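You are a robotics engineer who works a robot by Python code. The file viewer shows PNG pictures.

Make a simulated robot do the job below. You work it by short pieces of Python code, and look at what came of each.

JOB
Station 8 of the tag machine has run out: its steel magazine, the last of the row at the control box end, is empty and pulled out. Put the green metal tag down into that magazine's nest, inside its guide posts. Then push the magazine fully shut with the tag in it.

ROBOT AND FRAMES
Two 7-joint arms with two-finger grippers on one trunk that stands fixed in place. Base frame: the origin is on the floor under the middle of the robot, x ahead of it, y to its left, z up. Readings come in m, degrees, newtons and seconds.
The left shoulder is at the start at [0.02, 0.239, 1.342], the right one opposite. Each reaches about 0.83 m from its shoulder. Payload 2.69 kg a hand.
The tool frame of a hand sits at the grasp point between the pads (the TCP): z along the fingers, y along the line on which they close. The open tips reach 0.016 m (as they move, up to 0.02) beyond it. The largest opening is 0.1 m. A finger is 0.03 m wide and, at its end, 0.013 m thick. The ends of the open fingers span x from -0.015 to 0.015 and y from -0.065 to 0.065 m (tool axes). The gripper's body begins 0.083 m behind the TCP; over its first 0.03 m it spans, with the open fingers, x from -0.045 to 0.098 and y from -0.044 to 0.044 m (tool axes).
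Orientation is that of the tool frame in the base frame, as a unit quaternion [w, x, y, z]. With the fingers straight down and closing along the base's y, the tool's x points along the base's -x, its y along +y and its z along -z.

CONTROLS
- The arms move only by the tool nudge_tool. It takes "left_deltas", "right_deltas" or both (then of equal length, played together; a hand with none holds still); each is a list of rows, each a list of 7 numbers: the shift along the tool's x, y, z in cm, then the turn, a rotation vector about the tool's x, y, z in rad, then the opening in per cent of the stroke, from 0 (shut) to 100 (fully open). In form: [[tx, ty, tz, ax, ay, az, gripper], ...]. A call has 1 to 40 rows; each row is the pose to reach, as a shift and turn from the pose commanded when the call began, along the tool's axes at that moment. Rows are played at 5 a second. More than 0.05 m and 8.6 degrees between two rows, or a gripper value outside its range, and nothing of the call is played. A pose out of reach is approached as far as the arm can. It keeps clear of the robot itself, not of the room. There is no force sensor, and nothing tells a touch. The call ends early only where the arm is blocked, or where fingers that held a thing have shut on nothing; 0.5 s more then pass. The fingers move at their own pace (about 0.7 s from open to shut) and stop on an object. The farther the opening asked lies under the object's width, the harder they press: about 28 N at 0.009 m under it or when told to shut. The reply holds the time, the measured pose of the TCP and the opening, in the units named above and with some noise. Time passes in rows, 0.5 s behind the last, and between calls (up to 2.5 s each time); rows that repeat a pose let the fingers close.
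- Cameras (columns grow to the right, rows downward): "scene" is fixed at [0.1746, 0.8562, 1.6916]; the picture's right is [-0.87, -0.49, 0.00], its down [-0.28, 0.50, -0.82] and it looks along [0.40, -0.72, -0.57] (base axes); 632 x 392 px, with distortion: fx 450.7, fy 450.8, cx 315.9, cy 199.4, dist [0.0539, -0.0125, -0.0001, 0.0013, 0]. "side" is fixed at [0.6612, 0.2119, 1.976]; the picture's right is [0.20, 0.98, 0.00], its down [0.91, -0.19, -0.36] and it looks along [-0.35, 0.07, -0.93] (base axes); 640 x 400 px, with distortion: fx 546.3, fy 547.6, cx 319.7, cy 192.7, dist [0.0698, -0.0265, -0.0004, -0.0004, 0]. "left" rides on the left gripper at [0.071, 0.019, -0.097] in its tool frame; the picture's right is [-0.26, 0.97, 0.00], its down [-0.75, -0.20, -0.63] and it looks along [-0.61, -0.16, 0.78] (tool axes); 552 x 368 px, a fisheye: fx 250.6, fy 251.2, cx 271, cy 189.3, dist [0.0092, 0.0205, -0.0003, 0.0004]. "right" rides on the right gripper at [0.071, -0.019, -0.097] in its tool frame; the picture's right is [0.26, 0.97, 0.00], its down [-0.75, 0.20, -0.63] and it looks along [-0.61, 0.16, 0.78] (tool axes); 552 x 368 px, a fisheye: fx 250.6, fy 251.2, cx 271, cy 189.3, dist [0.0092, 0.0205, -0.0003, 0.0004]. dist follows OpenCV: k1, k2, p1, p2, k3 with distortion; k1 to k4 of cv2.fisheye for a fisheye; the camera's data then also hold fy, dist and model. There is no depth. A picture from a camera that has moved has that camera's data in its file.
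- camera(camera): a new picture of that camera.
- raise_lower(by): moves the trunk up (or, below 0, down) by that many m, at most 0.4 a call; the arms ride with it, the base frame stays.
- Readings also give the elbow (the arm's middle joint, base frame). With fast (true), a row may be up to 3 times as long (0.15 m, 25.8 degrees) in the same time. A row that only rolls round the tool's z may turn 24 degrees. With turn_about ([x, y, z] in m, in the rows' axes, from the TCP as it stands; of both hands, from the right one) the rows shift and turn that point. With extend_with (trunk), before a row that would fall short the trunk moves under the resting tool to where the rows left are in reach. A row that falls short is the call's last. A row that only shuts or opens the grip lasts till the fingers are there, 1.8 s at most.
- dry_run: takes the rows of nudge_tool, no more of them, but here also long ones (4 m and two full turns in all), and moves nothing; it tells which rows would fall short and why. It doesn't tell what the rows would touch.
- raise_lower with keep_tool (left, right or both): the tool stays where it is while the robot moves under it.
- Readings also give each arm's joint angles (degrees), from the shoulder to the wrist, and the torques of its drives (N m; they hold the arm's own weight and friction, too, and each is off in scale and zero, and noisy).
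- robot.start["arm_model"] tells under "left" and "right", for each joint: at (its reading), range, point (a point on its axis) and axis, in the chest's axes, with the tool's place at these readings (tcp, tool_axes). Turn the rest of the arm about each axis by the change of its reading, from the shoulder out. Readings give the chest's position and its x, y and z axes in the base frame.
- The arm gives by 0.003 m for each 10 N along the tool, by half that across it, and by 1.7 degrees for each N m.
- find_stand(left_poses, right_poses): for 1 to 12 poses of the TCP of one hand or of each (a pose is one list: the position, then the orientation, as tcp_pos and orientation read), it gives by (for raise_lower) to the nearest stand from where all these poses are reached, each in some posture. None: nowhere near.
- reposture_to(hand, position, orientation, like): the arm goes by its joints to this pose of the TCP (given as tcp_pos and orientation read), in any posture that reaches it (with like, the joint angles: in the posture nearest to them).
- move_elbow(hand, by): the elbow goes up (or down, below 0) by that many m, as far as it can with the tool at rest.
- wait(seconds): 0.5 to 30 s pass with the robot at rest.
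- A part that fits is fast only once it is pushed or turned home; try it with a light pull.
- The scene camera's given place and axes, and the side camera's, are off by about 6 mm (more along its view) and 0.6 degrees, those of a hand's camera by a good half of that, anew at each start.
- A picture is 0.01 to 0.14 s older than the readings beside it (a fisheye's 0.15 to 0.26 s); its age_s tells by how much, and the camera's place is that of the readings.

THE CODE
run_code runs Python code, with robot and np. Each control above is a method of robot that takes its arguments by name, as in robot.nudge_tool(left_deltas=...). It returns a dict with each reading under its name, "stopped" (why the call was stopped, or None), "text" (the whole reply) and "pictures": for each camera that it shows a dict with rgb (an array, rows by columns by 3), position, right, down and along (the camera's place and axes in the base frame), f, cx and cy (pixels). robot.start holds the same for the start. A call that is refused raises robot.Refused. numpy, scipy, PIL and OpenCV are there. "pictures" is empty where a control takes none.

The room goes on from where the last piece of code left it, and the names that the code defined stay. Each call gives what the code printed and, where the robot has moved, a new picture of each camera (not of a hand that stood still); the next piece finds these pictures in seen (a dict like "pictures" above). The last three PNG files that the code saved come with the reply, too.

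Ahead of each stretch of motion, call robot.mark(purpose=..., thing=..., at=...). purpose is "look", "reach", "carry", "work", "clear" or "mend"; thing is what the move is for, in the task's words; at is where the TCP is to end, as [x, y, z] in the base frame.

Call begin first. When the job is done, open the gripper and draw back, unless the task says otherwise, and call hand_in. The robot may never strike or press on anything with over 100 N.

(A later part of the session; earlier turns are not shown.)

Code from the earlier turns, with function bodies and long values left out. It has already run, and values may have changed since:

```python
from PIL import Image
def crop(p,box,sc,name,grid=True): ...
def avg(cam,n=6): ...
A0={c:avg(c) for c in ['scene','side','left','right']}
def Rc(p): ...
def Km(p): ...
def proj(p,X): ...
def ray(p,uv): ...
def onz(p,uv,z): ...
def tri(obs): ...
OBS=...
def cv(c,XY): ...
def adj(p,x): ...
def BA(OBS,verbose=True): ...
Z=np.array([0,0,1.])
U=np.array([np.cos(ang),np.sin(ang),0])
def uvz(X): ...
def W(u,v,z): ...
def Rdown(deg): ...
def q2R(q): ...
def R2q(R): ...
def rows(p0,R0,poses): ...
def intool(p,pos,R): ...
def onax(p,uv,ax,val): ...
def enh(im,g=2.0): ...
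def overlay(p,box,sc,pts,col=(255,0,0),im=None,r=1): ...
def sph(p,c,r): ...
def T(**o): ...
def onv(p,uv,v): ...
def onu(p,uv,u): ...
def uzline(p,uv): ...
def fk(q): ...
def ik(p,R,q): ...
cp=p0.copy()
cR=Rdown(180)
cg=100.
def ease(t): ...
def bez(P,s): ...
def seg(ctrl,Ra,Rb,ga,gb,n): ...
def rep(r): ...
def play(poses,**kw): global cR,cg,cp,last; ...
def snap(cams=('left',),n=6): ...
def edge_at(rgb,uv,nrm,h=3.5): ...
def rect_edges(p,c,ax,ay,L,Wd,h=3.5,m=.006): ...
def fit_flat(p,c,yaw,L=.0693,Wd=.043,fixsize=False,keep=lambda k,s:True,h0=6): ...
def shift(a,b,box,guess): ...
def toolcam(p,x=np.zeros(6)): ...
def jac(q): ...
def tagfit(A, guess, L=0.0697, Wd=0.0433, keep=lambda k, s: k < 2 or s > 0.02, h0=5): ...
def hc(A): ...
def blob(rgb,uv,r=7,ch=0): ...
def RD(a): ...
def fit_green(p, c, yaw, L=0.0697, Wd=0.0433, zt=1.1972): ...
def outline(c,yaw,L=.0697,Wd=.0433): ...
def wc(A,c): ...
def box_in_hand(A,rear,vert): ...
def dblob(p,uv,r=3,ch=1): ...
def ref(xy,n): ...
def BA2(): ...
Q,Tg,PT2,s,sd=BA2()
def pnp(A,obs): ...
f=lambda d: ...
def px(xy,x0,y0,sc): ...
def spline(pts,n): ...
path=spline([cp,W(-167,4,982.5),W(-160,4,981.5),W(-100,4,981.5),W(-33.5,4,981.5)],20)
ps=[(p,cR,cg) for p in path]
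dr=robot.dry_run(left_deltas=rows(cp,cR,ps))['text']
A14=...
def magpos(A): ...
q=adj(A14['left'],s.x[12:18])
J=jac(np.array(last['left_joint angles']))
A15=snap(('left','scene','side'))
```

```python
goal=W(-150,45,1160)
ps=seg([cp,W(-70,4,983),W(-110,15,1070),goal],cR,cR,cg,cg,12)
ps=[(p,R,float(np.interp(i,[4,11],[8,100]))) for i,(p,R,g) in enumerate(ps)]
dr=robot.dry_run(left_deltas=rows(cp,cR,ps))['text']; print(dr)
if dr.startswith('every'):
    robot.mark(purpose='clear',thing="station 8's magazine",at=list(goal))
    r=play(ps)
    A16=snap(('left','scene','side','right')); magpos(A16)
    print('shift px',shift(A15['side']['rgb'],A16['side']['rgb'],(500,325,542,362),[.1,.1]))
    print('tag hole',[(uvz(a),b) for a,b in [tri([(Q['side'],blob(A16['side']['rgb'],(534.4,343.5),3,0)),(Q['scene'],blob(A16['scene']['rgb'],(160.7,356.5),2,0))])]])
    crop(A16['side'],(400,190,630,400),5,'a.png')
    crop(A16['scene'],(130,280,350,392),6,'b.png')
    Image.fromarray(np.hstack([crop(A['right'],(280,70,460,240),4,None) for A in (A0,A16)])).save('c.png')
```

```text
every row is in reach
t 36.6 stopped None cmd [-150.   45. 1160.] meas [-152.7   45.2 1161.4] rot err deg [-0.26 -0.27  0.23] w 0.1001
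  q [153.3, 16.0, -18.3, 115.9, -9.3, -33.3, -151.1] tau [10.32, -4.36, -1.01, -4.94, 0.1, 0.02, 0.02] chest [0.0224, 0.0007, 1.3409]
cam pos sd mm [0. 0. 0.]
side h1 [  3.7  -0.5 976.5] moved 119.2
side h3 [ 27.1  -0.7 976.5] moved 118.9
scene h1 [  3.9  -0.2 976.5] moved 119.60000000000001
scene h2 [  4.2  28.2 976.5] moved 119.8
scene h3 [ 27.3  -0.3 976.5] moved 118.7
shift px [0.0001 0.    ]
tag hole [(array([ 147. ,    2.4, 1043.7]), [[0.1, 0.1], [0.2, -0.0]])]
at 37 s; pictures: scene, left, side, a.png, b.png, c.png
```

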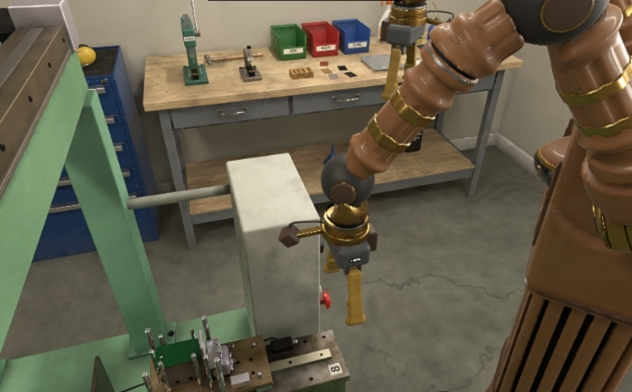

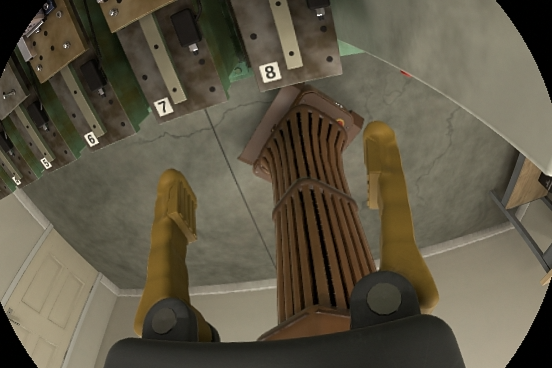

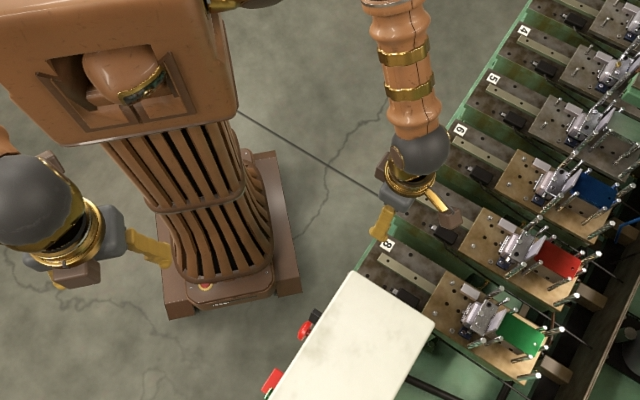

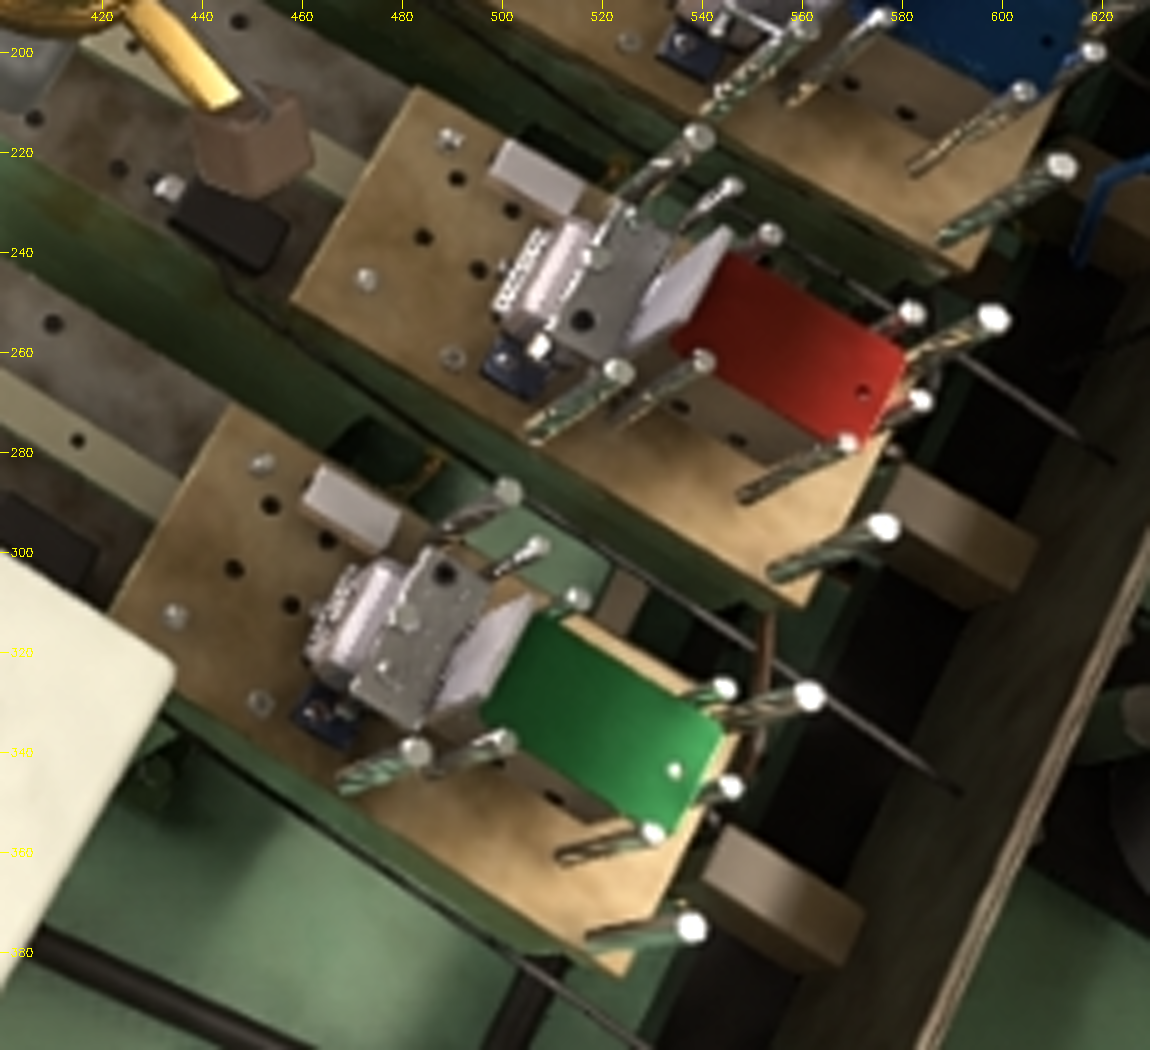

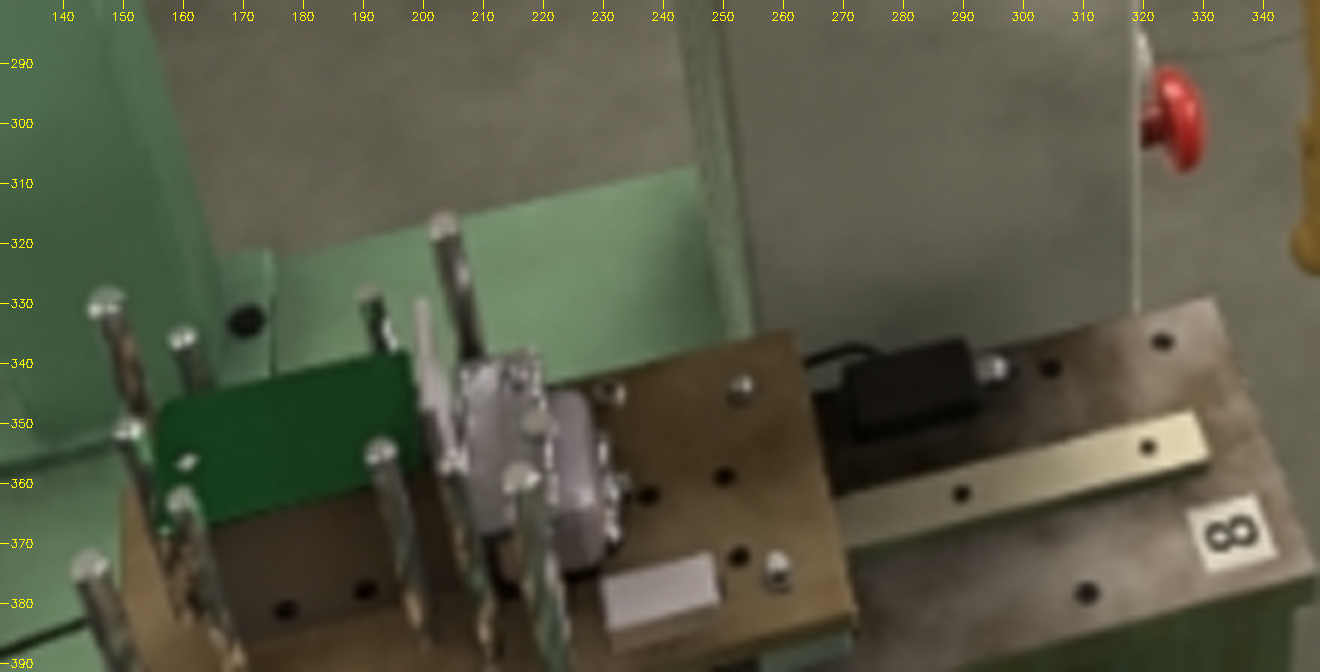

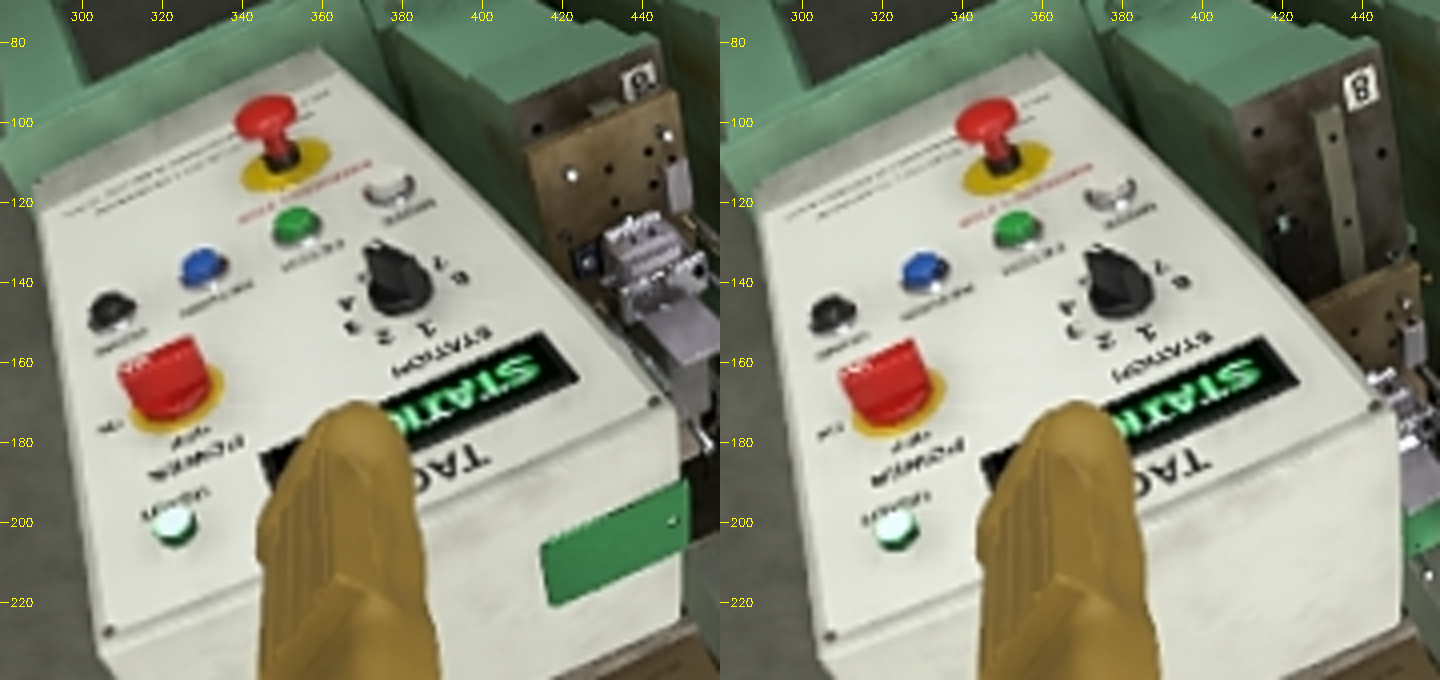

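Request:
hand_in()

```text
Handed in.
```

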